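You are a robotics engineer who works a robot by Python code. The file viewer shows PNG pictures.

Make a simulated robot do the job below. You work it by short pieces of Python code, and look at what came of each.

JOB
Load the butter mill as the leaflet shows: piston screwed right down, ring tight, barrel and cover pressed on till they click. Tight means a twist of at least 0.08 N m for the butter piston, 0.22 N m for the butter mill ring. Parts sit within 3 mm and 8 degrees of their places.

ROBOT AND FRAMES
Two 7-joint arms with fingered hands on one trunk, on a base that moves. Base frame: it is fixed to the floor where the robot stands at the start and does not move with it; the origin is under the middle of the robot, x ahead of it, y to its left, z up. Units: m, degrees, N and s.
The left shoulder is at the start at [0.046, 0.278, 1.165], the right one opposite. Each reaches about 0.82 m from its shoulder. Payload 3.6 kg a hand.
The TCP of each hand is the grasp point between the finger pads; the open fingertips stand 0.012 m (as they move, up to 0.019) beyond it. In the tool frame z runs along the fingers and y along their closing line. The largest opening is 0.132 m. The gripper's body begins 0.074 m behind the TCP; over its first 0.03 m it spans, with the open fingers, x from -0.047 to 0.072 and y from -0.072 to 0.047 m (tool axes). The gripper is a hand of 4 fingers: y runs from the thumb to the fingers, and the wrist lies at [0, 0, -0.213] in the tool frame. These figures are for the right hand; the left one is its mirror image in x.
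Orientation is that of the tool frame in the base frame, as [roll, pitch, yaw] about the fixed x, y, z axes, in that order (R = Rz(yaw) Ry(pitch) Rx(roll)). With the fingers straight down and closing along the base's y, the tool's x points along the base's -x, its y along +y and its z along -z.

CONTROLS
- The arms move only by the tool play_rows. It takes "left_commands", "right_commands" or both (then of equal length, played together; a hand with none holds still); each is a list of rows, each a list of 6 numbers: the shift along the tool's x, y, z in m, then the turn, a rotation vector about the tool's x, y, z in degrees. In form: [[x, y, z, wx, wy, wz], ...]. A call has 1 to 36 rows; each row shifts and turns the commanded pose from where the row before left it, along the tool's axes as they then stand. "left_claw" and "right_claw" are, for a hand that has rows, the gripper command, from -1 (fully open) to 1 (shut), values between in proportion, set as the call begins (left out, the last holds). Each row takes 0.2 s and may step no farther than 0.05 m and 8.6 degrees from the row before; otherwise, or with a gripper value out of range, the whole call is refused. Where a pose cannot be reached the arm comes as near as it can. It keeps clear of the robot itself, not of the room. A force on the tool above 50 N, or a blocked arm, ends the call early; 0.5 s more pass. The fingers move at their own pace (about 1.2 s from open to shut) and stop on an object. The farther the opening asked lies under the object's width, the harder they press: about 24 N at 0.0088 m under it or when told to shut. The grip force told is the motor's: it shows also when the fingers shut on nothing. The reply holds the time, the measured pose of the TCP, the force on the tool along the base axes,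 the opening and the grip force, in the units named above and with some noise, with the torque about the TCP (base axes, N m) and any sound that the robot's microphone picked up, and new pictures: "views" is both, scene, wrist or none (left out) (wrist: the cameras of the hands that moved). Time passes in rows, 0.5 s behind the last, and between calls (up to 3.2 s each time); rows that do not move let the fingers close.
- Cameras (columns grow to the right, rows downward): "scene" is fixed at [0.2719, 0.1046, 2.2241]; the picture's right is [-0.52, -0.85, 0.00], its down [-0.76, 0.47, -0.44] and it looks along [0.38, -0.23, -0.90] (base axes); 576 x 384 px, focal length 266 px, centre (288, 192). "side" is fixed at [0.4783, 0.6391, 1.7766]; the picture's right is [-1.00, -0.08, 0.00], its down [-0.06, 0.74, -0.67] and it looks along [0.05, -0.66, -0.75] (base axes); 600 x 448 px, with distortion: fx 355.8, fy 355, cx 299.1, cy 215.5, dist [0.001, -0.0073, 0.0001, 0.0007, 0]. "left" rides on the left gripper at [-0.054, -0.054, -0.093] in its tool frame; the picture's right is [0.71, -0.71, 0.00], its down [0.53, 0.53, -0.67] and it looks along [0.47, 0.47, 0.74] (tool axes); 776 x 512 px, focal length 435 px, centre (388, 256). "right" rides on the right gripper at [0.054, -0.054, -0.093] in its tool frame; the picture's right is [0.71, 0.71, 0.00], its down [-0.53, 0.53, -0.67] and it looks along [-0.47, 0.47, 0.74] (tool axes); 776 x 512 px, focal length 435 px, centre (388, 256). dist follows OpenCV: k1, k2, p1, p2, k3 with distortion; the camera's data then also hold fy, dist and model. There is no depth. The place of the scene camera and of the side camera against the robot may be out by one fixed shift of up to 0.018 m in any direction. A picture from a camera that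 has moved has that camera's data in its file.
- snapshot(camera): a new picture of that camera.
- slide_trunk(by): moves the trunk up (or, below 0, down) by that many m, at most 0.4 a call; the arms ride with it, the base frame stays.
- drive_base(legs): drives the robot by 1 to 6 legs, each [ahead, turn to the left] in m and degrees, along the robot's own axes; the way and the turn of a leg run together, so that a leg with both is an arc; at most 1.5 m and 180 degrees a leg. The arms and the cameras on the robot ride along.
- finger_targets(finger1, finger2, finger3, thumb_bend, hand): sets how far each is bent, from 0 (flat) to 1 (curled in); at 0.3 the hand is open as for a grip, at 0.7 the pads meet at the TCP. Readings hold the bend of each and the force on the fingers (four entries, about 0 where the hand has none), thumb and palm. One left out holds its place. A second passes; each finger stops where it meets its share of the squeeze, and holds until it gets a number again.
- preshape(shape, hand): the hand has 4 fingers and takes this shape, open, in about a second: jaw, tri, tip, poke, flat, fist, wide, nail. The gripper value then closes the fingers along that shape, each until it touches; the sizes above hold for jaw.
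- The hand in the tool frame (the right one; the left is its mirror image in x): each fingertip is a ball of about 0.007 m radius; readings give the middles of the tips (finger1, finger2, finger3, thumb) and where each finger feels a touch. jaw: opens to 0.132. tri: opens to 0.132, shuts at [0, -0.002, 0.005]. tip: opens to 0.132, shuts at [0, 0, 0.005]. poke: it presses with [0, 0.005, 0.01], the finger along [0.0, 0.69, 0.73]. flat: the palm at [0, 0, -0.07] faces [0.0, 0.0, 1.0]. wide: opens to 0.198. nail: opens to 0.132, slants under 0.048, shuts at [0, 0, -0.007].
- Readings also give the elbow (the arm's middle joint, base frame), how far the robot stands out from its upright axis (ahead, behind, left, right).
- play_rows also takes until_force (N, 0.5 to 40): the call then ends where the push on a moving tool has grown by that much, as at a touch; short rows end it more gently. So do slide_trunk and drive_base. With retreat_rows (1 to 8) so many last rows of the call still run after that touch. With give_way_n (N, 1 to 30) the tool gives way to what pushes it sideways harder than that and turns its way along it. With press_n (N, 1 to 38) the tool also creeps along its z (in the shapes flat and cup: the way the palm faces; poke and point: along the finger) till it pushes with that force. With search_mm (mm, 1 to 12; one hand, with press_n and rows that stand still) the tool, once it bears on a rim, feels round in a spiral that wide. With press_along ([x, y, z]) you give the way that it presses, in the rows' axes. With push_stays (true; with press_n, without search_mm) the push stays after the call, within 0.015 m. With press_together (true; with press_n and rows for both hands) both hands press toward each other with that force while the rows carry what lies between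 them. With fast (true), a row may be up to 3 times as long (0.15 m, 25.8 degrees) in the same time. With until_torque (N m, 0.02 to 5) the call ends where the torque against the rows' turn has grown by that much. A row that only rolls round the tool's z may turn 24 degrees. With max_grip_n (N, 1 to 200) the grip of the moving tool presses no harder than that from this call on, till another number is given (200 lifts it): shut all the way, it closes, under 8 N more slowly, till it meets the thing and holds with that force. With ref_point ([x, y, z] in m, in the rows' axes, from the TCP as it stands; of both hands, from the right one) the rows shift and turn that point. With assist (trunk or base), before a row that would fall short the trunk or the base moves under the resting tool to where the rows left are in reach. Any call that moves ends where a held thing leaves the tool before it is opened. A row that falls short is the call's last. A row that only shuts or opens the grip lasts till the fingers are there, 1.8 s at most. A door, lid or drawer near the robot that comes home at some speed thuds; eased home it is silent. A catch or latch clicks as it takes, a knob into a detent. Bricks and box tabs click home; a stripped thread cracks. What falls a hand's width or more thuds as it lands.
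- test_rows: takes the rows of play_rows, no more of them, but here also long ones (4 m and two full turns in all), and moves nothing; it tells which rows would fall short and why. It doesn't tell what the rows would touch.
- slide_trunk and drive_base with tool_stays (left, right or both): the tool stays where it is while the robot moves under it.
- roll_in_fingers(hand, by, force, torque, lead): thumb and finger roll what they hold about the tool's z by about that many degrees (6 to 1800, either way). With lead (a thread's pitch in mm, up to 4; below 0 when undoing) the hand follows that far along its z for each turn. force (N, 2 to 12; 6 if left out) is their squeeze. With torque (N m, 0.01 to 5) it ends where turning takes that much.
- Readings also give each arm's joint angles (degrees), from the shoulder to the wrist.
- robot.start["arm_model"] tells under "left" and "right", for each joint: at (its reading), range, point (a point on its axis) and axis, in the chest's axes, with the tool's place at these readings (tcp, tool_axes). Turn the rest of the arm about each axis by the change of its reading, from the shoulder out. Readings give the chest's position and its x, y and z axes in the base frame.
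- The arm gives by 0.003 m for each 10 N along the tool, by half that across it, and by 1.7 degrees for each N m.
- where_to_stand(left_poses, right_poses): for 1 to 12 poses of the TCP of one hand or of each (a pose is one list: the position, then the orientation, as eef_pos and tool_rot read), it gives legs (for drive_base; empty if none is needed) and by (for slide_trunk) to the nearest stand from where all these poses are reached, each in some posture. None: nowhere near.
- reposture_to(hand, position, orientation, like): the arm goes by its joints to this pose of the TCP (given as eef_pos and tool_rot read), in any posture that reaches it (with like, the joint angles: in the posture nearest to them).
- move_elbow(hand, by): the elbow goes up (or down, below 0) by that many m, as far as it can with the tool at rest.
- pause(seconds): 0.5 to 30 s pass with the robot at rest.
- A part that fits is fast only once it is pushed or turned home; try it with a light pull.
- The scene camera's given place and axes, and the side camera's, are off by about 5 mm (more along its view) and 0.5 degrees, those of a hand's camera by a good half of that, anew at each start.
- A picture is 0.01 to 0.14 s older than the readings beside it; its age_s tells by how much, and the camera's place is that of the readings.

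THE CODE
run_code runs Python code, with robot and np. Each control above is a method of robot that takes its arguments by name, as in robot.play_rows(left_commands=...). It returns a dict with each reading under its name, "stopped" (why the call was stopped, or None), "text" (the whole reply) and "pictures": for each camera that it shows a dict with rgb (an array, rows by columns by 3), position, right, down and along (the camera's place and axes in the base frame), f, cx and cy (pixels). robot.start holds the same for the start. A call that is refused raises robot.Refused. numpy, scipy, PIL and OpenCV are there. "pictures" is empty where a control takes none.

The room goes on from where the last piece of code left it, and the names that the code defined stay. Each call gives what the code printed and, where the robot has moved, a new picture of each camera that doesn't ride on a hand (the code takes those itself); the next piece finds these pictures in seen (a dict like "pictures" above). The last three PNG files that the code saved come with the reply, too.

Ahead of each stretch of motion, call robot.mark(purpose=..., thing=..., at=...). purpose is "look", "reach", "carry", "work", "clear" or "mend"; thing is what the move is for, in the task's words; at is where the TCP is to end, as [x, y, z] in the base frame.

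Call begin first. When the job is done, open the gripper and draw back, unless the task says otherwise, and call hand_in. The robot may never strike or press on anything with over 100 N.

Request:
begin()

```text
The code runs in /workdir/runs/start0.
clock: 0.0
left_eef_pos: [0.3609, 0.2788, 1.143]
left_tool_rot: [-180.0, 0.0, 180.0]
left_ft_force: [0.0, -0.2, 0.1]
left_ft_torque: [0.0, 0.01, -0.02]
left_grip_width: 0.1321
left_gripper_force: 0.0
left_shape: jaw
left_bend: [0.3, 0.3, 0.3, 0.3]
left_finger forces: [0.0, 0.0, 0.1, 0.0, 0.1, 0.1]
left_fingertips: [[-0.0729, -0.0001, 0.0047], [-0.0005, 0.0728, 0.005], [0.0733, 0.0004, 0.0057], [0.0001, -0.0729, 0.0051]]
left_joint angles: [81.8, 71.3, -38.8, 115.8, -66.2, 115.2, -20.1]
left_elbow: [0.248, 0.5098, 1.2258]
right_eef_pos: [0.4174, -0.0449, 1.1681]
right_tool_rot: [-179.9, 0.0, 179.9]
right_ft_force: [-0.6, 0.2, -1.0]
right_ft_torque: [0.04, 0.03, 0.02]
right_grip_width: 0.1316
right_gripper_force: 0.0
right_shape: jaw
right_bend: [0.3, 0.3, 0.3, 0.3]
right_finger forces: [0.0, 0.0, 0.0, 0.0, 0.0, 0.0]
right_fingertips: [[0.0714, -0.0007, 0.005], [0.0006, 0.0724, 0.0057], [-0.0722, 0.0002, 0.0051], [0.0004, -0.073, 0.0059]]
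right_joint angles: [101.9, 29.7, -50.4, 84.3, 102.0, -115.2, -8.8]
right_elbow: [0.3481, -0.2941, 1.254]
trunk travel left (down, up): [-0.425, 0.251]
robot x, y, heading: [-0.0008, 0.0012, -0.1]
stands out: [0.497, 0.25, 0.582, 0.364]
chest position: [0.006, 0.001, 1.1477]
chest axes: [[0.9996, 0.0, -0.0295], [0.0, 1.0, 0.0], [0.0295, 0.0, 0.9996]]
at 0 s; pictures: scene, side
```

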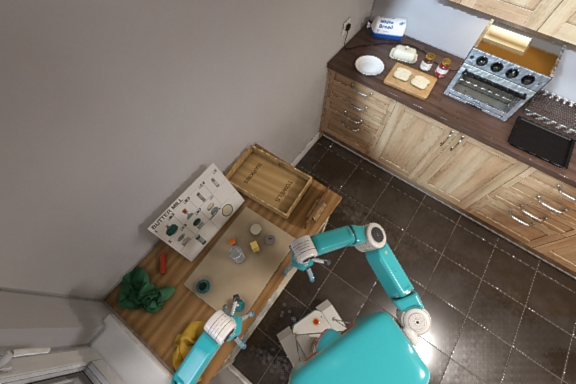

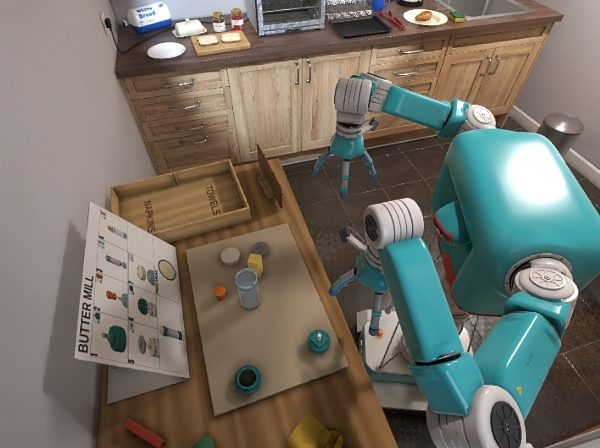

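```python
from PIL import Image
import cv2, os
def save(p,name,crop=None,s=1):
    a=p['rgb'] if isinstance(p,dict) else p
    if crop: a=a[crop[1]:crop[3],crop[0]:crop[2]]
    a=cv2.resize(a,None,fx=s,fy=s,interpolation=cv2.INTER_CUBIC)
    Image.fromarray(a).save(name)
print(robot.start.keys())
for c in ['left','right','side']:
    r=robot.snapshot(camera=c); print(r['text']); globals()['P_'+c]=r['pictures'][c]
    print({k:v for k,v in r['pictures'][c].items() if k!='rgb'})
save(P_left,'l.png');save(P_right,'r.png');save(P_side,'s.png',(60,190,370,430),4)
print(robot.start['arm_model'])
```

```text
dict_keys(['stopped', 'text', 'clock', 'left_eef_pos', 'left_tool_rot', 'left_ft_force', 'left_ft_torque', 'left_grip_width', 'left_gripper_force', 'left_shape', 'left_bend', 'left_finger forces', 'left_fingertips', 'left_joint angles', 'left_elbow', 'right_eef_pos', 'right_tool_rot', 'right_ft_force', 'right_ft_torque', 'right_grip_width', 'right_gripper_force', 'right_shape', 'right_bend', 'right_finger forces', 'right_fingertips', 'right_joint angles', 'right_elbow', 'trunk travel left (down, up)', 'robot x, y, heading', 'stands out', 'chest position', 'chest axes', 'pictures', 'arm_model'])
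taken
{'position': array([0.4148, 0.2246, 1.2377]), 'right': array([-7.077e-01, -7.065e-01,  5.000e-04]), 'down': array([-0.5259,  0.5272,  0.6675]), 'along': array([-0.4718,  0.4721, -0.7446]), 'f': 435.1, 'cx': 388.0, 'cy': 256.0, 'age_s': 0.031}
taken
{'position': array([ 0.3632, -0.0996,  1.2603]), 'right': array([-7.070e-01,  7.072e-01,  4.000e-04]), 'down': array([0.5272, 0.5266, 0.6669]), 'along': array([ 0.4714,  0.4718, -0.7452]), 'f': 435.1, 'cx': 388.0, 'cy': 256.0, 'age_s': 0.049}
taken
{'position': array([0.4783, 0.6391, 1.7766]), 'right': array([-0.9968, -0.0796,  0.    ]), 'down': array([-0.0594,  0.7438, -0.6658]), 'along': array([ 0.053 , -0.6637, -0.7461]), 'f': 355.8, 'cx': 299.1, 'cy': 215.5, 'fy': 355.0, 'dist': array([ 0.001 , -0.0073,  0.0001,  0.0007,  0.    ]), 'model': 'radial', 'age_s': 0.09}
{'left': {'at': [81.85, 71.26, -38.76, 115.8, -66.21, 115.21, -20.09], 'range': [[-66.0, 170.0], [-23.0, 147.0], [-147.0, 147.0], [2.0, 144.0], [-164.0, 164.0], [-115.0, 115.0], [-172.0, 172.0]], 'point': [[0.0189, 0.2145, 0.0015], [0.0388, 0.2775, 0.018], [0.0931, 0.3522, 0.033], [0.2378, 0.5102, 0.0844], [0.2883, 0.4458, 0.1358], [0.3467, 0.2794, 0.221], [0.3483, 0.2794, 0.166]], 'axis': [[0.0003, -0.9553, -0.2956], [0.1409, -0.2926, 0.9458], [-0.5807, -0.7981, -0.1604], [0.537, -0.2275, -0.8123], [-0.2981, 0.8497, -0.435], [0.9387, 0.3435, 0.0277], [-0.0295, 0.0, 0.9996]], 'slides': [False, False, False, False, False, False, False], 'tcp': [0.353, 0.2794, 0.0082], 'tool_axes': [[-0.9996, 0.0, -0.0295], [0.0, 1.0, 0.0], [0.0295, 0.0, -0.9996]]}, 'right': {'at': [101.88, 29.71, -50.42, 84.28, 101.99, -115.2, -8.84], 'range': [[-66.0, 170.0], [-23.0, 147.0], [-147.0, 147.0], [2.0, 144.0], [-164.0, 164.0], [-115.0, 115.0], [-172.0, 172.0]], 'point': [[0.0189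, -0.2146, 0.0015], [0.0386, -0.2755, 0.0246], [0.128, -0.2893, 0.0487], [0.3375, -0.2949, 0.1167], [0.3768, -0.2195, 0.1626], [0.4016, -0.0444, 0.2467], [0.4032, -0.0444, 0.1917]], 'axis': [[-0.0003, -0.9554, 0.2955], [0.2068, -0.2892, -0.9347], [0.9551, -0.1477, 0.257], [-0.2946, -0.3798, 0.8769], [0.1269, 0.894, 0.4298], [0.9877, -0.1539, 0.0284], [0.0288, 0.0001, -0.9996]], 'slides': [False, False, False, False, False, False, False], 'tcp': [0.4078, -0.0444, 0.0339], 'tool_axes': [[-0.9996, 0.0002, -0.0288], [0.0002, 1.0, 0.0001], [0.0288, 0.0001, -0.9996]]}}
at 0 s; pictures: l.png, r.png, s.png
```

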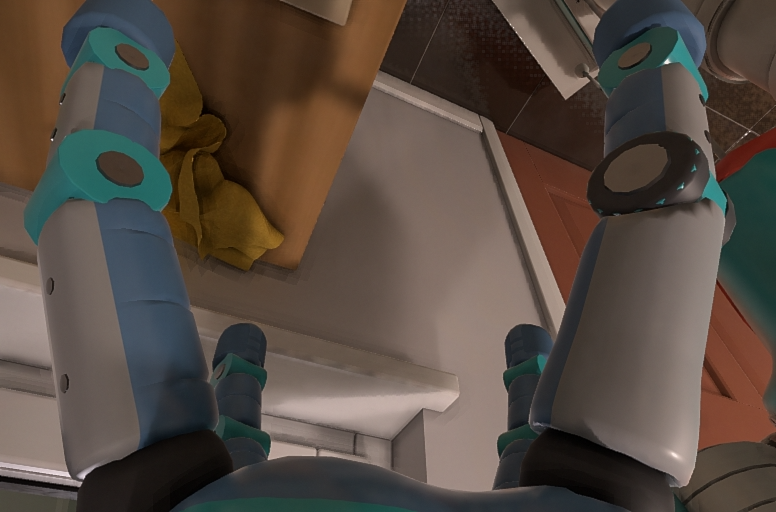

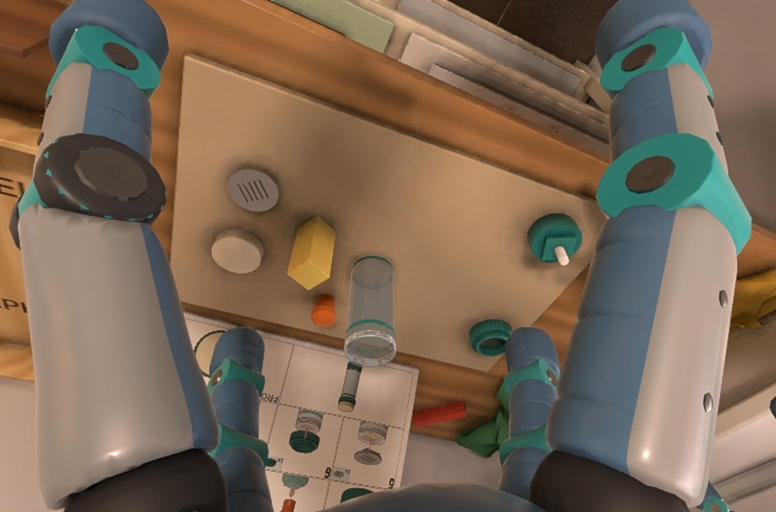

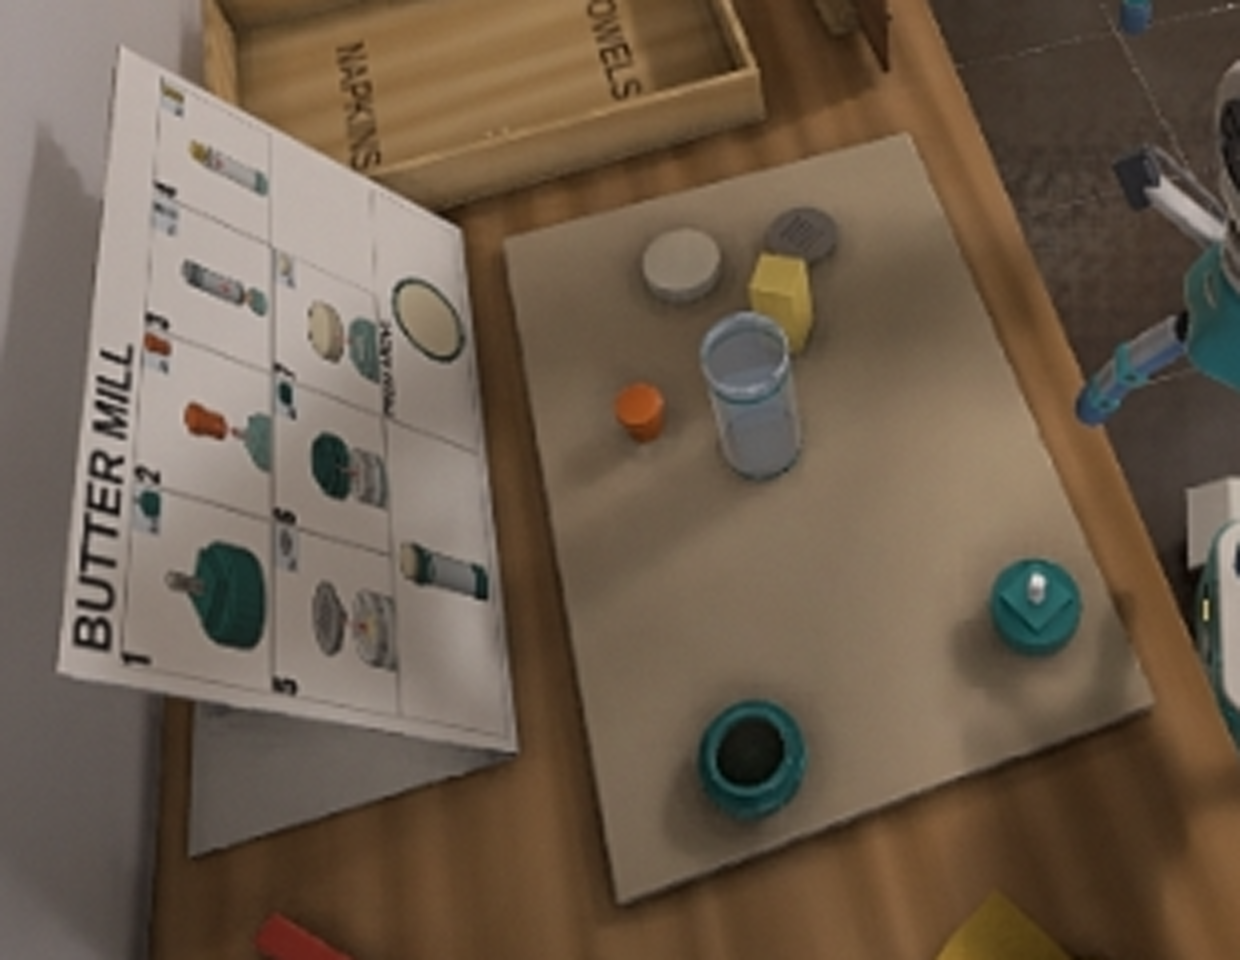

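```python
def avg(c,n=6):
    ps=[robot.snapshot(camera=c)['pictures'][c] for i in range(n)]
    p=dict(ps[-1]); p['rgb']=np.mean([q['rgb'].astype(float) for q in ps],0).round().astype(np.uint8); return p
S0=avg('side',10); C0=avg('scene',10); R0=avg('right',6)
src=np.float32([[60+60/4,190+672/4],[60+122/4,190+45/4],[60+463/4,190+229/4],[60+517/4,190+752/4]])
H=cv2.getPerspectiveTransform(src,np.float32([[0,0],[1200,0],[1200,900],[0,900]]))
Image.fromarray(cv2.warpPerspective(S0['rgb'],H,(1200,900),flags=cv2.INTER_LANCZOS4)).save('a.png')
save(C0,'b.png',(140,150,320,330),6)
save(R0,'c.png',(170,150,600,512),3)
```

```text
at 0 s; pictures: a.png, b.png, c.png
```

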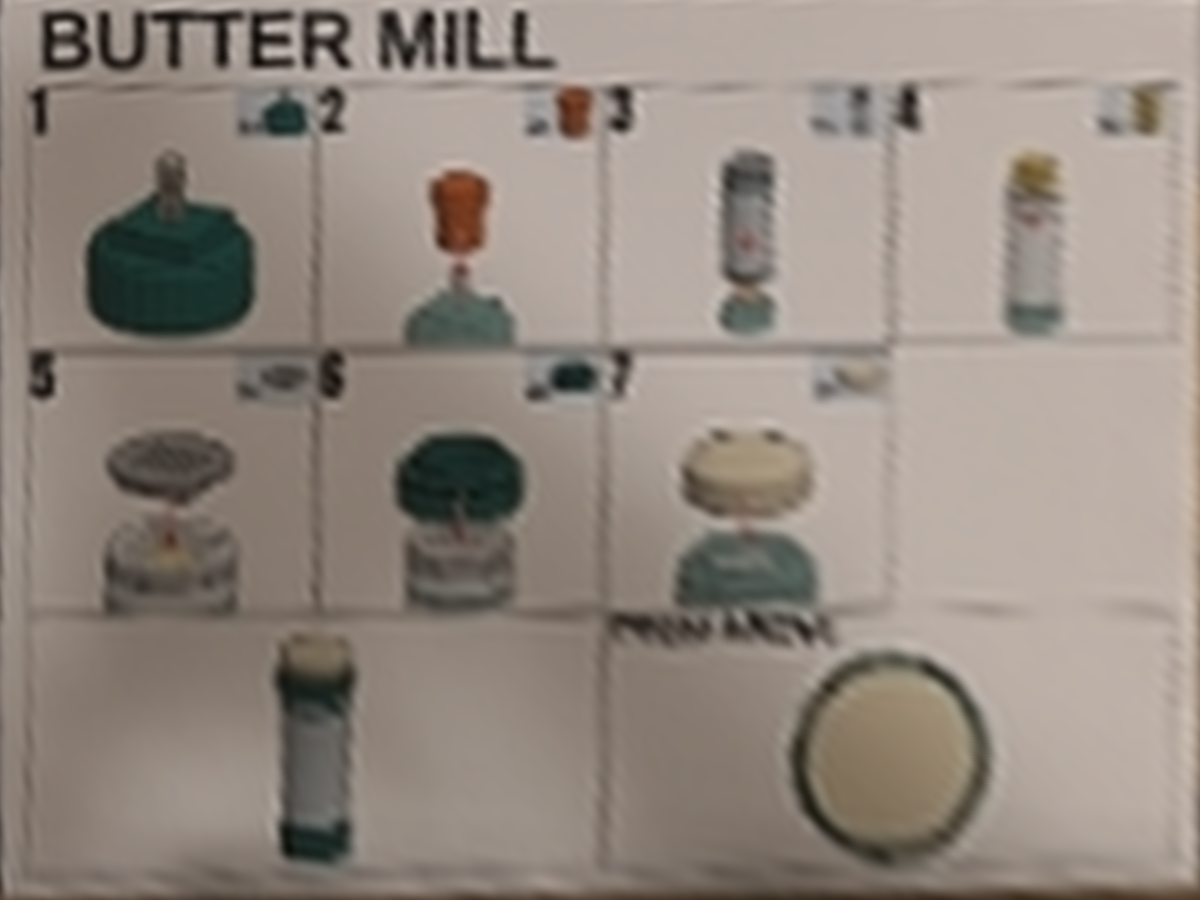

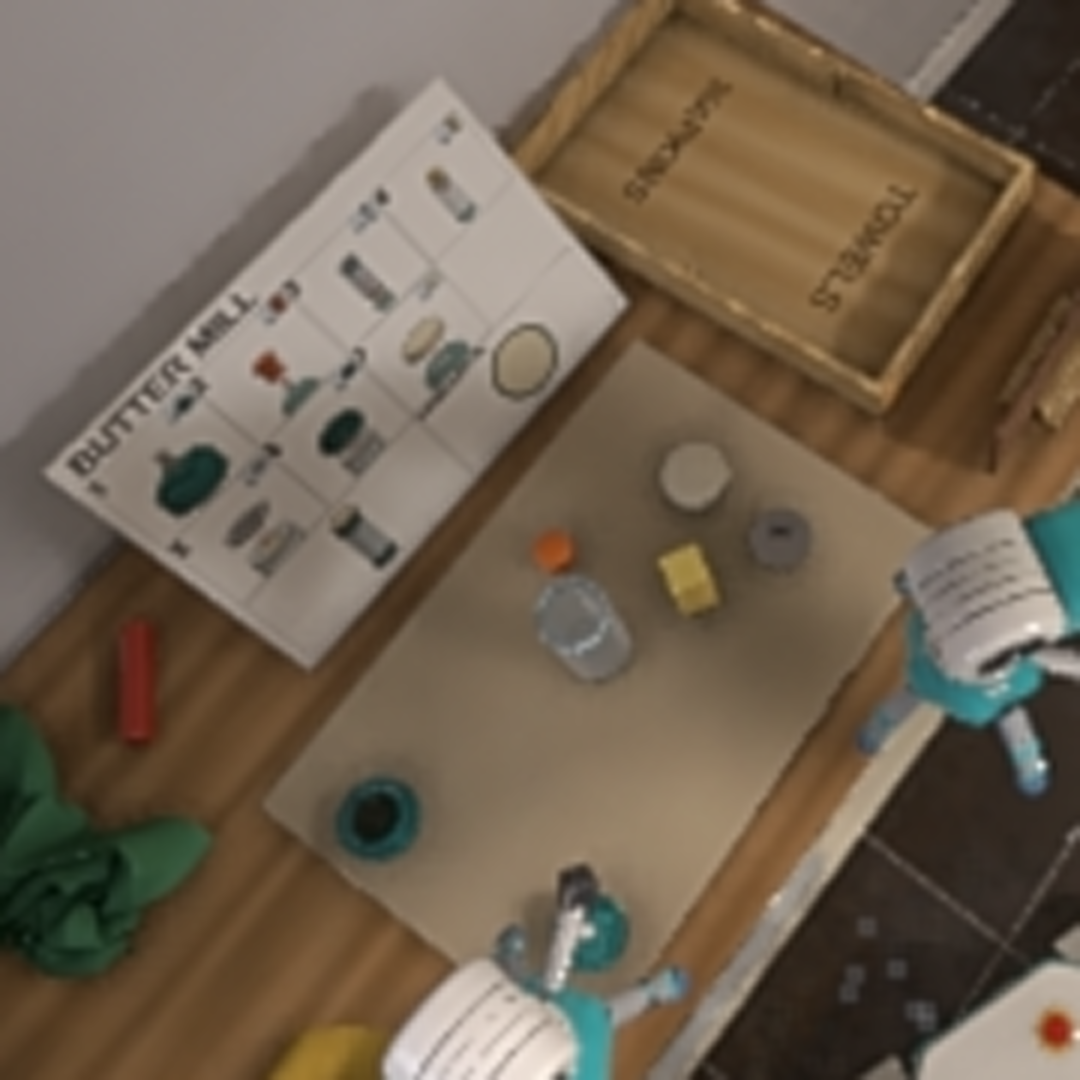

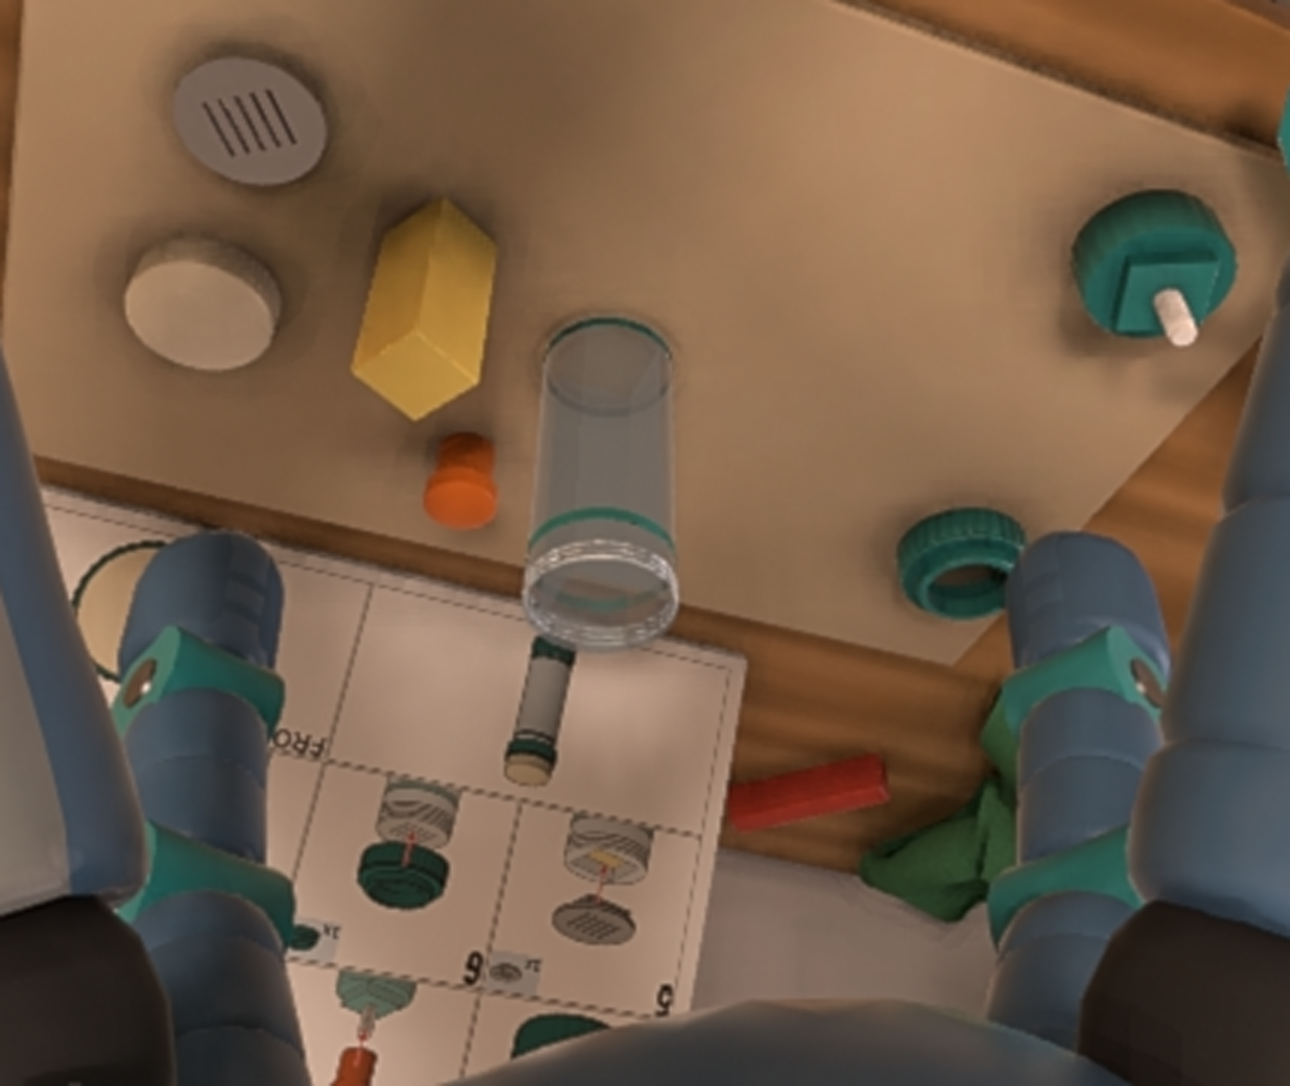

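```python
def up(p,crop,s,g=1.0,rot=False):
    a=p['rgb'][crop[1]:crop[3],crop[0]:crop[2]]
    a=cv2.resize(a,None,fx=s,fy=s,interpolation=cv2.INTER_LANCZOS4)
    a=np.clip(a.astype(float)*g,0,255).astype(np.uint8)
    return a[::-1,::-1] if rot else a
Image.fromarray(up(R0,(255,350,425,512),7,1.4,True)).save('a.png')
Image.fromarray(up(R0,(280,205,410,375),7,1.5,True)).save('b.png')
Image.fromarray(up(S0,(205,235,285,320),12,1.4)).save('c.png')
```

```text
at 0 s; pictures: a.png, b.png, c.png
```

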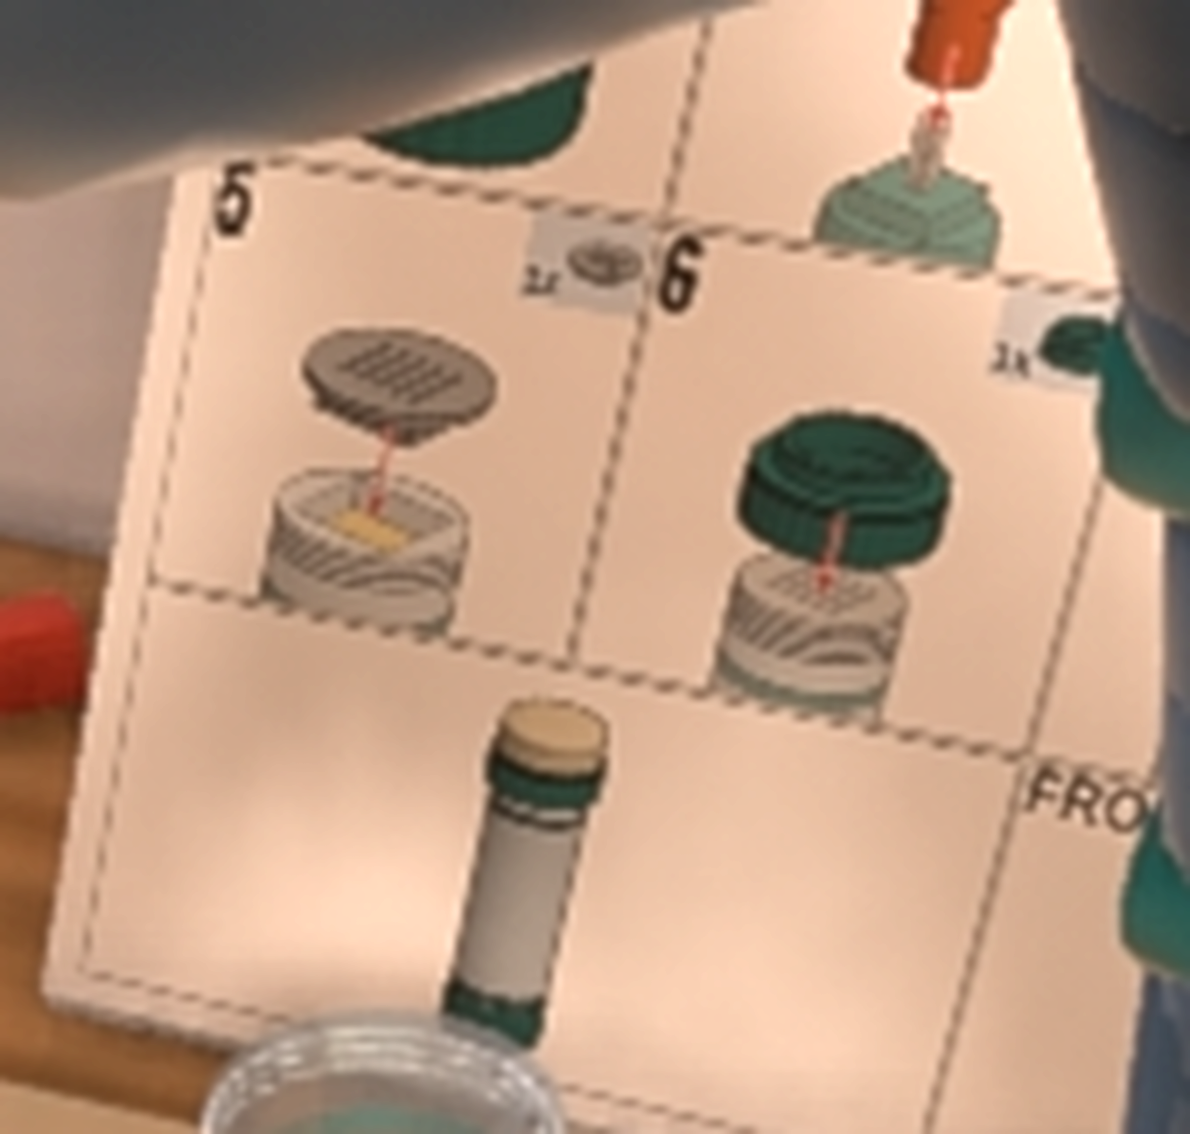

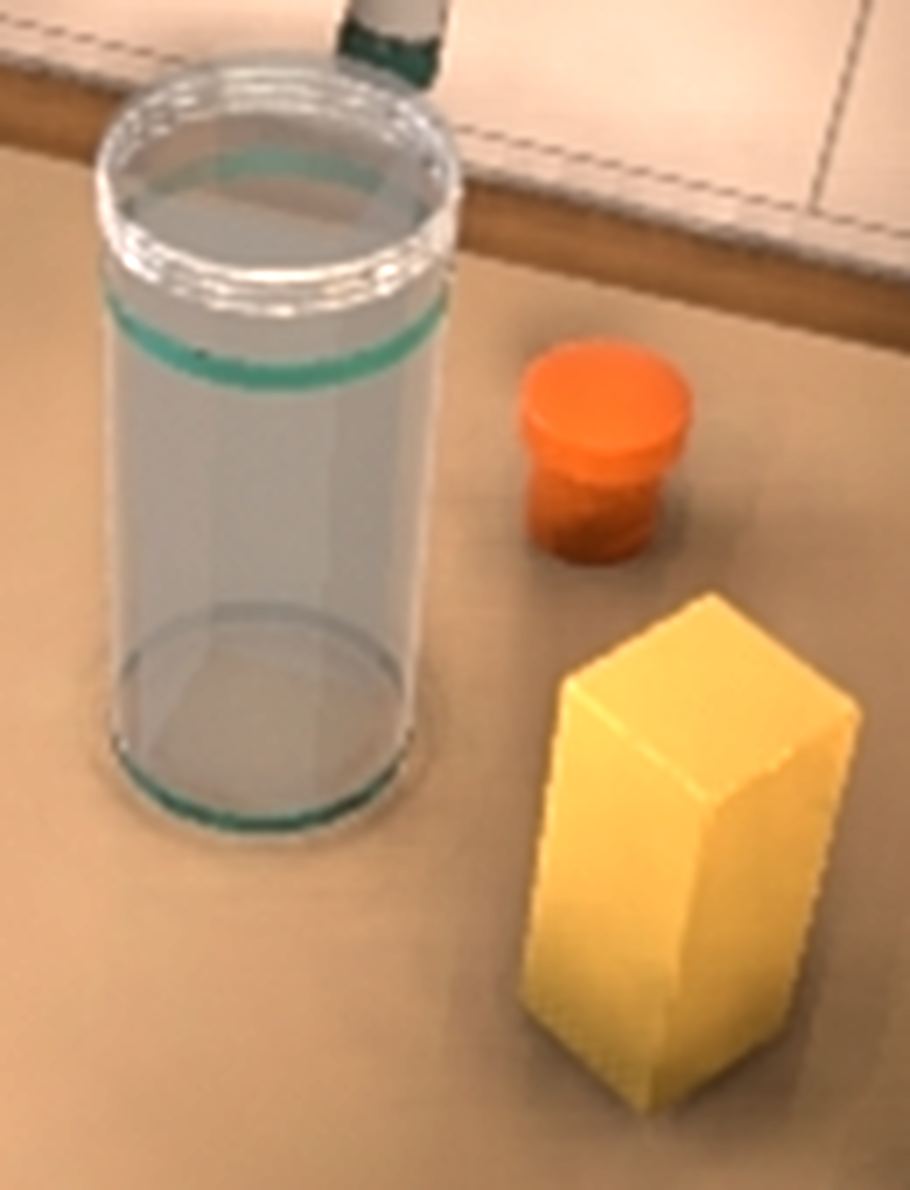

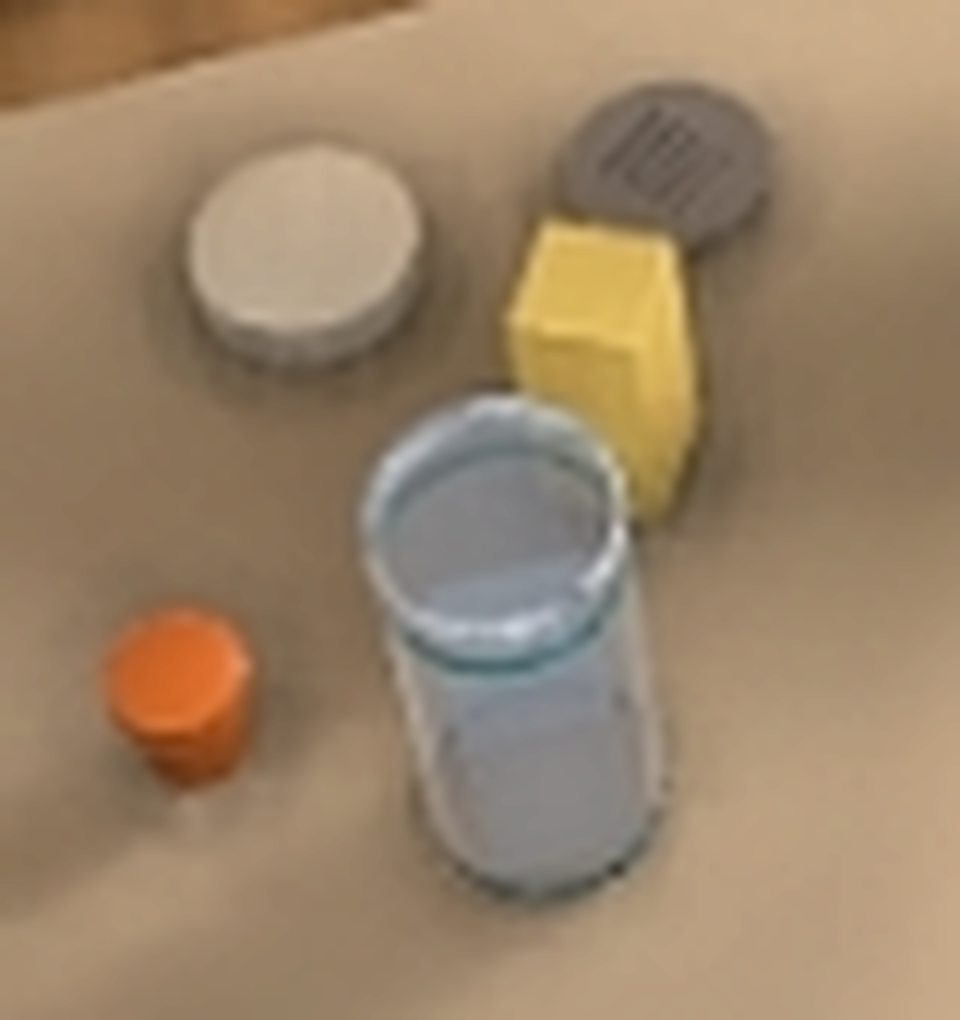

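```python
from scipy.spatial.transform import Rotation as Rot
from scipy.optimize import least_squares
np.set_printoptions(precision=4,suppress=True,linewidth=150)
def ray(p,u,v):
    d=np.array(p['along'])+np.array(p['right'])*(u-p['cx'])/p['f']+np.array(p['down'])*(v-p['cy'])/p.get('fy',p['f'])
    return np.array(p['position']),d/np.linalg.norm(d)
def proj(p,X):
    d=np.asarray(X)-p['position']; z=d@p['along']
    return np.stack([p['cx']+p['f']*(d@p['right'])/z,p['cy']+p.get('fy',p['f'])*(d@p['down'])/z],-1)
def onz(p,u,v,z):
    o,d=ray(p,u,v); return o+d*(z-o[2])/d[2]
def tri(*obs):
    A=np.zeros((3,3));b=np.zeros(3);rs=[ray(*o) for o in obs]
    for o,d in rs:
        M=np.eye(3)-np.outer(d,d);A+=M;b+=M@o
    X=np.linalg.solve(A,b)
    return X,[round(1000*np.linalg.norm(np.cross(X-o,d)),1) for o,d in rs]
r3=lambda x,y:(R0,170+x/3,150+y/3)
s4=lambda x,y:(S0,60+x/4,190+y/4)
c6=lambda x,y:(C0,140+x/6,150+y/6)
pts={'matFL':(r3(955,665),s4(617,903),c6(265,805)),
'matNR':((R0,186,54),s4(908,133)),
'matFR':(s4(503,240),c6(637,340)),
'disc':(r3(250,121),s4(803,237),c6(781,539)),
'cover':(r3(201,313),s4(681,260),c6(694,473)),
'piston':(r3(460,498),s4(640,406),c6(553,549)),
'butter':(r3(416,374),s4(779,272),c6(682,566)),
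'barrel':(r3(601,603),s4(745,352),c6(574,613)),
'barrelbot':(r3(608,365),s4(762,442),c6(598,645)),
'spindle':(r3(1183,333),s4(1037,582)),
'ring':(s4(751,750),c6(374,814),r3(965,590)),
'leafBL':(r3(745,660),s4(517,752),c6(311,670)),
}
for k,v in pts.items():
    print(k,*tri(*v), tri(*v[:2])[0])
Image.fromarray(up(R0,(515,200,595,280),12,1.4)).save('a.png')
Image.fromarray(up(S0,(225,320,340,405),10,1.4)).save('b.png')
Image.fromarray(up(R0,(200,155,300,285),9,1.6)).save('c.png')
```

```text
matFL [0.6868 0.4523 0.8537] [np.float64(3.6), np.float64(3.5), np.float64(3.9)] [0.6872 0.455  0.854 ]
matNR [ 0.5795 -0.1398  0.8548] [np.float64(3.0), np.float64(3.0)] [ 0.5795 -0.1398  0.8548]
matFR [ 0.8921 -0.0028  0.8572] [np.float64(0.1), np.float64(0.1)] [ 0.8921 -0.0028  0.8572]
disc [ 0.6532 -0.02    0.8627] [np.float64(3.3), np.float64(0.6), np.float64(3.0)] [ 0.6515 -0.0188  0.8635]
cover [0.7427 0.0158 0.869 ] [np.float64(4.9), np.float64(2.0), np.float64(3.7)] [0.7401 0.0165 0.8699]
piston [0.741  0.1521 0.8848] [np.float64(4.0), np.float64(1.3), np.float64(3.4)] [0.7389 0.1524 0.8851]
butter [0.6527 0.0658 0.9346] [np.float64(5.3), np.float64(2.3), np.float64(5.5)] [0.6492 0.0657 0.935 ]
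barrel [0.6535 0.1589 0.9808] [np.float64(3.7), np.float64(0.5), np.float64(3.3)] [0.6522 0.1603 0.981 ]
barrelbot [0.655  0.1585 0.8584] [np.float64(4.6), np.float64(0.9), np.float64(3.8)] [0.6531 0.1594 0.8587]
spindle [0.4559 0.2663 0.9072] [np.float64(1.3), np.float64(1.3)] [0.4559 0.2663 0.9072]
ring [0.6241 0.3712 0.8793] [np.float64(0.9), np.float64(2.4), np.float64(1.6)] [0.6253 0.3708 0.8772]
leafBL [0.7706 0.3759 0.8483] [np.float64(2.6), np.float64(2.3), np.float64(0.9)] [0.7707 0.3765 0.8484]
at 0 s; pictures: a.png, b.png, c.png
```

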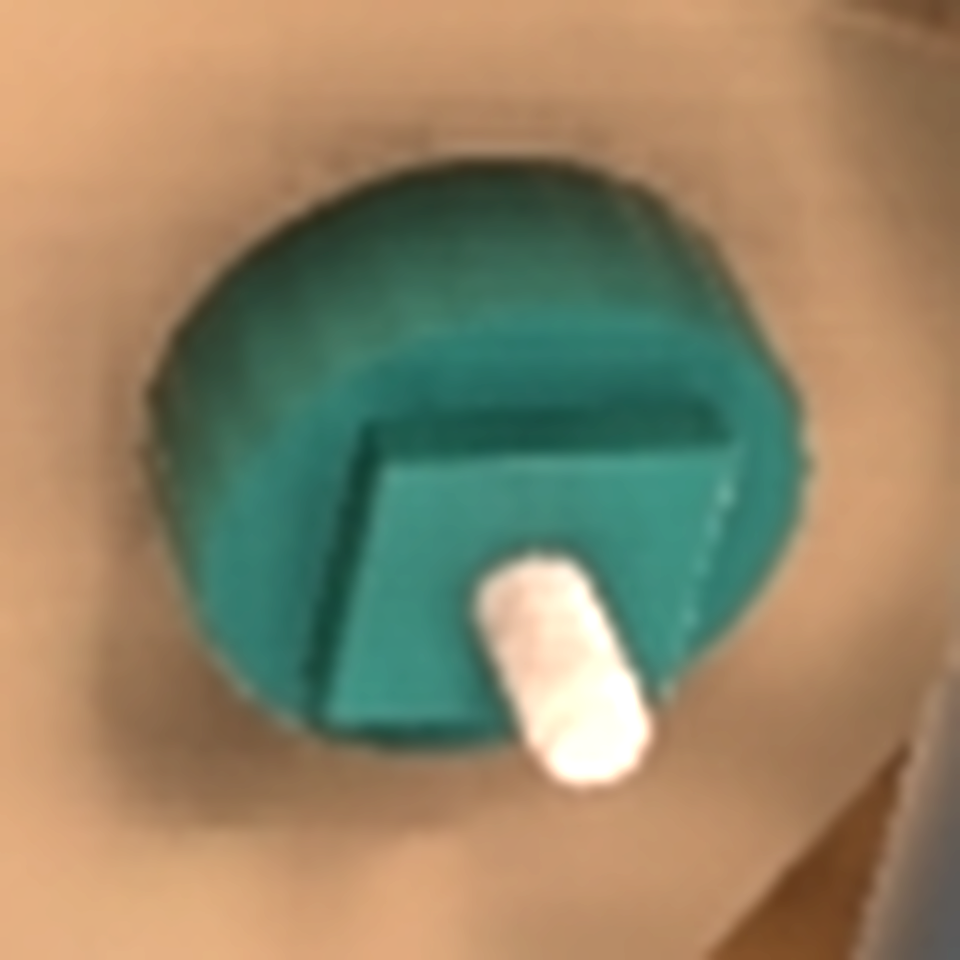

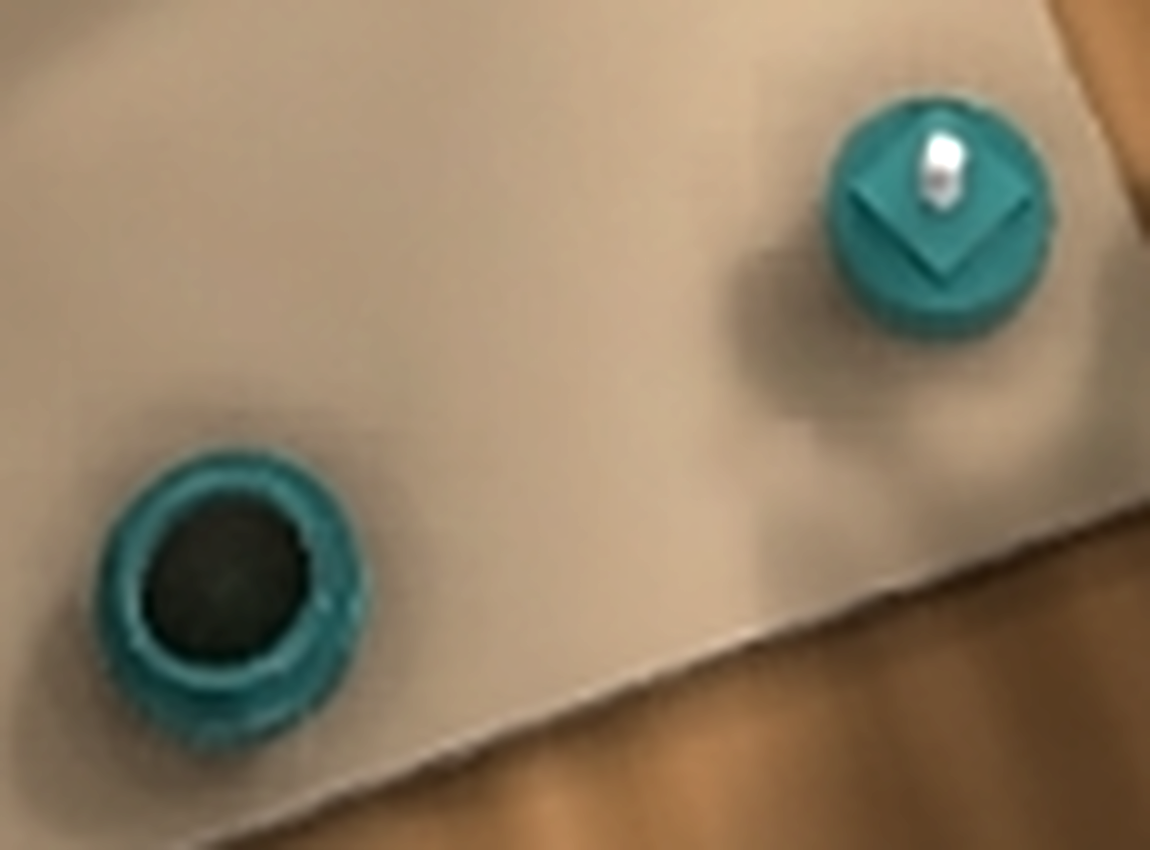

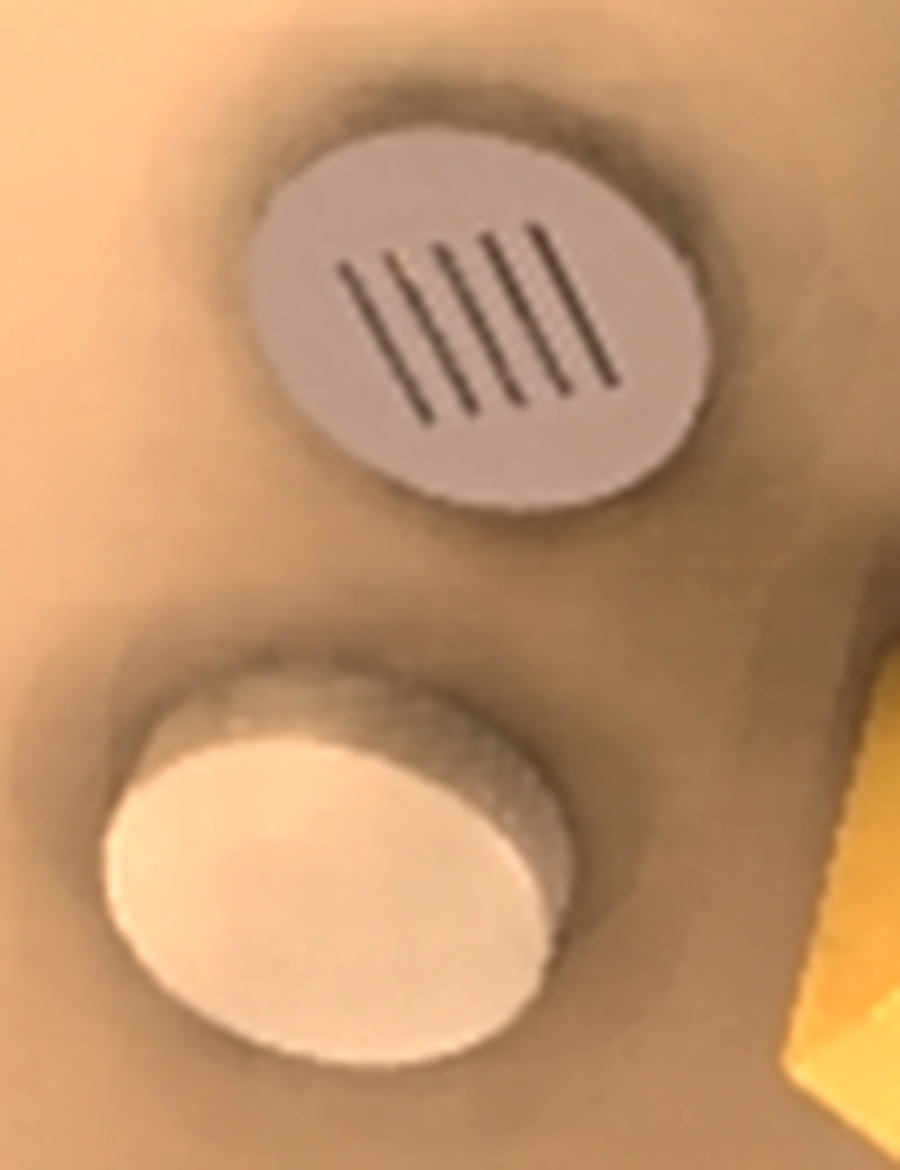

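```python
def sq(P):
    P=np.array(P); c=P.mean(0)
    e=[P[(i+1)%len(P)]-P[i] for i in range(len(P))]
    return c,[round(1000*np.linalg.norm(x),1) for x in e],[round(np.degrees(np.arctan2(x[1],x[0]))%90,1) for x in e]
def circ(P):
    P=np.array(P);A=np.c_[2*P[:,:2],np.ones(len(P))];s=np.linalg.lstsq(A,(P[:,:2]**2).sum(1),rcond=None)[0]
    r=np.sqrt(s[2]+s[0]**2+s[1]**2); return s[:2],round(2000*r,1),np.round(1000*(np.linalg.norm(P[:,:2]-s[:2],axis=1)-r),1)
def zz(p,crop,s,pts,z): return [onz(p,crop[0]+x/s,crop[1]+y/s,z) for x,y in pts]
def height(p,crop,s,pt,xy):
    o,d=ray(p,crop[0]+pt[0]/s,crop[1]+pt[1]/s); t=((xy[:2]-o[:2])@d[:2])/(d[:2]@d[:2]); return o+t*d
Z=0.855
c=circ(zz(R0,(515,200),12,[(150,400),(200,310),(300,215),(400,172),(500,158),(600,172),(680,215)],Z));print('base bottom',c)
b=c[0]
print(height(R0,(515,200),12,(595,738),b),height(R0,(515,200),12,(532,595),b))
for z in (0.877,0.88,.883):
  print('base top',z,circ(zz(R0,(515,200),12,[(207,580),(260,440),(400,340),(560,310),(700,335),(803,450),(750,610),(420,755),(260,700)],z)))
for z in (0.883,0.886,.889):
  print('boss',z,sq(zz(R0,(515,200),12,[(382,465),(740,445),(680,700),(325,722)],z)))
print('boss side',sq(zz(S0,(225,320),10,[(850,185),(940,105),(1033,190),(943,272)],.886)))
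print('spindle dia',sq(zz(R0,(515,200),12,[(540,750),(652,722)],.907)))
def b7(pts,z): return zz(R0,(280,205),7,[(910-x,1190-y) for x,y in pts],z)
print('butter top',sq(b7([(565,683),(712,595),(860,712),(708,805)],.935)))
print('butter bot',sq(b7([(520,998),(648,1115),(790,1025)],Z)))
print('piston top',circ(b7([(522,405),(550,360),(610,340),(670,362),(692,405),(660,442),(600,453),(545,437)],.885)))
print('piston bot',circ(b7([(527,520),(545,548),(595,565),(635,555),(658,525)],Z)))
print('barrel top',circ(b7([(100,175),(150,95),(280,58),(400,90),(458,170),(400,245),(280,280),(160,255)],.981)))
print('barrel bot',circ(b7([(112,745),(160,808),(260,835),(360,808),(412,740),(270,603)],Z)))
print('bore bottom',sq(b7([(135,765),(215,640),(385,700),(322,820)],Z)))
print('disc',circ(zz(R0,(200,155),9,[(250,275),(290,175),(440,127),(600,178),(712,350),(660,465),(520,512),(330,445)],.863)))
print('slots',sq(zz(R0,(200,155),9,[(341,260),(536,223),(615,388),(430,425)],.863)))
print('cover',circ(zz(R0,(200,155),9,[(105,865),(150,775),(280,735),(450,790),(552,925),(510,1020),(370,1067),(190,1000)],.87)))
print('cover bot',circ(zz(R0,(200,155),9,[(160,715),(300,660),(470,700),(575,860)],Z)))
print('ring in',circ(zz(S0,(225,320),10,[(140,590),(170,520),(235,490),(290,510),(312,565),(280,635),(215,662),(160,640)],.88)))
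print('ring top',circ(zz(S0,(225,320),10,[(118,590),(155,500),(237,466),(305,490),(335,565),(298,650),(212,686),(142,658)],.88)))
print('ring out',circ(zz(S0,(225,320),10,[(97,600),(140,490),(237,449),(325,480),(368,585)],.872)))
```

```text
base bottom (array([0.4549, 0.2677]), np.float64(55.6), array([ 0.3, -0.6,  0.2,  0.2,  0. , -0.1,  0. ]))
[0.4549 0.2677 0.9068] [0.4548 0.2677 0.8869]
base top 0.877 (array([0.4557, 0.2687]), np.float64(56.3), array([-0.6,  0.5,  0.7, -0.3, -0.5,  0. ,  0.2,  0.3, -0.3]))
base top 0.88 (array([0.4549, 0.2659]), np.float64(55.8), array([-0.6,  0.5,  0.6, -0.3, -0.5,  0. ,  0.2,  0.3, -0.3]))
base top 0.883 (array([0.4542, 0.263 ]), np.float64(55.4), array([-0.6,  0.5,  0.6, -0.3, -0.5,  0. ,  0.2,  0.3, -0.3]))
boss 0.883 (array([0.4552, 0.2704, 0.883 ]), [np.float64(32.9), np.float64(32.3), np.float64(34.0), np.float64(32.7)], [np.float64(49.2), np.float64(51.1), np.float64(49.9), np.float64(49.1)])
boss 0.886 (array([0.4545, 0.2675, 0.886 ]), [np.float64(32.7), np.float64(32.0), np.float64(33.8), np.float64(32.4)], [np.float64(49.2), np.float64(51.1), np.float64(49.9), np.float64(49.1)])
boss 0.889 (array([0.4538, 0.2645, 0.889 ]), [np.float64(32.4), np.float64(31.8), np.float64(33.5), np.float64(32.2)], [np.float64(49.2), np.float64(51.1), np.float64(49.9), np.float64(49.1)])
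boss side (array([0.4566, 0.2655, 0.886 ]), [np.float64(32.0), np.float64(32.3), np.float64(31.9), np.float64(32.2)], [np.float64(46.4), np.float64(49.9), np.float64(46.2), np.float64(50.2)])
spindle dia (array([0.4547, 0.2674, 0.907 ]), [np.float64(10.0), np.float64(10.0)], [np.float64(65.5), np.float64(65.5)])
butter top (array([0.647 , 0.0668, 0.935 ]), [np.float64(30.9), np.float64(31.4), np.float64(31.1), np.float64(30.9)], [np.float64(83.0), np.float64(82.0), np.float64(81.9), np.float64(81.7)])
butter bot (array([0.6449, 0.0639, 0.855 ]), [np.float64(31.2), np.float64(32.1), np.float64(45.5)], [np.float64(82.7), np.float64(80.9), np.float64(37.6)])
piston top (array([0.7398, 0.1557]), np.float64(32.5), array([ 0.1, -1.6,  0.8,  0.4, -0.2, -0.7,  0. ,  0.9]))
piston bot (array([0.7389, 0.1545]), np.float64(25.6), array([-0.1,  0. ,  0.2, -0.3,  0.1]))
barrel top (array([0.6503, 0.1609]), np.float64(55.4), array([-0.5, -0.9,  0.8,  0.3, -0.1, -1.1,  0.5,  0.9]))
barrel bot (array([0.6542, 0.164 ]), np.float64(58.5), array([-1. ,  0.5,  0.6, -0. , -0.7,  0.6]))
bore bottom (array([0.6519, 0.1607, 0.855 ]), [np.float64(35.7), np.float64(35.2), np.float64(32.7), np.float64(36.2)], [np.float64(20.1), np.float64(18.2), np.float64(21.9), np.float64(23.1)])
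disc (array([ 0.6511, -0.0174]), np.float64(54.8), array([-0.5,  0.1, -0. ,  0.1,  0.1, -0.3, -0.1,  0.5]))
slots (array([ 0.6508, -0.0175,  0.863 ]), [np.float64(24.6), np.float64(23.8), np.float64(24.3), np.float64(24.3)], [np.float64(56.9), np.float64(57.2), np.float64(57.9), np.float64(58.0)])
cover (array([0.7385, 0.0184]), np.float64(58.3), array([-0.1,  0. ,  0.5, -0.4,  0.1, -0.4,  0.7, -0.4]))
cover bot (array([0.7372, 0.0177]), np.float64(58.2), array([ 0.2, -0.5,  0.4, -0.1]))
ring in (array([0.6236, 0.372 ]), np.float64(40.2), array([ 0.5, -0.6, -0.4,  0.5,  0.4, -0.5, -0.4,  0.4]))
ring top (array([0.6236, 0.3717]), np.float64(51.4), array([ 0.1, -0.1, -0.5,  0.4,  0.3, -0.3, -0.5,  0.5]))
ring out (array([0.6232, 0.3721]), np.float64(65.3), array([-0.4,  0.7, -0.3, -0.3,  0.3]))
at 0 s; pictures: none, as the robot has not moved
```

```python
Image.fromarray(up(C0,(180,200,380,384),5,1.5)).save('a.png')
Image.fromarray(up(S0,(280,200,520,448),4,1.5)).save('b.png')
Image.fromarray(up(R0,(150,0,650,260),2,1.6)).save('c.png')
def dn(x,y,z,yaw=180): return [x,y,z,180,0,yaw]
Rp=[dn(.74,.154,.88),dn(.455,.267,.91),dn(.652,.161,.97),dn(.647,.066,.925),dn(.651,-.018,.865),dn(.738,.017,.865),dn(.455,.267,1.10)]
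print(robot.where_to_stand(right_poses=Rp)['text'])
print(robot.where_to_stand(right_poses=Rp,left_poses=[dn(.624,.372,.87),dn(.455,.267,1.03)])['text'])
print(robot.where_to_stand(right_poses=Rp+[dn(.624,.372,.87)])['text'])
print(robot.where_to_stand(left_poses=Rp+[dn(.624,.372,.87)])['text'])
```

```text
legs: [[0.075, 0.0], [0.0, 60.0]]
by: 0.0
legs: None
by: None
legs: [[0.0, 45.0], [0.1061, 0.0], [0.0, 15.0]]
by: 0.0
legs: [[0.0, -45.0], [0.2121, 0.0], [0.0, 30.0]]
by: 0.0
at 0 s; pictures: scene, side, a.png, b.png, c.png
```

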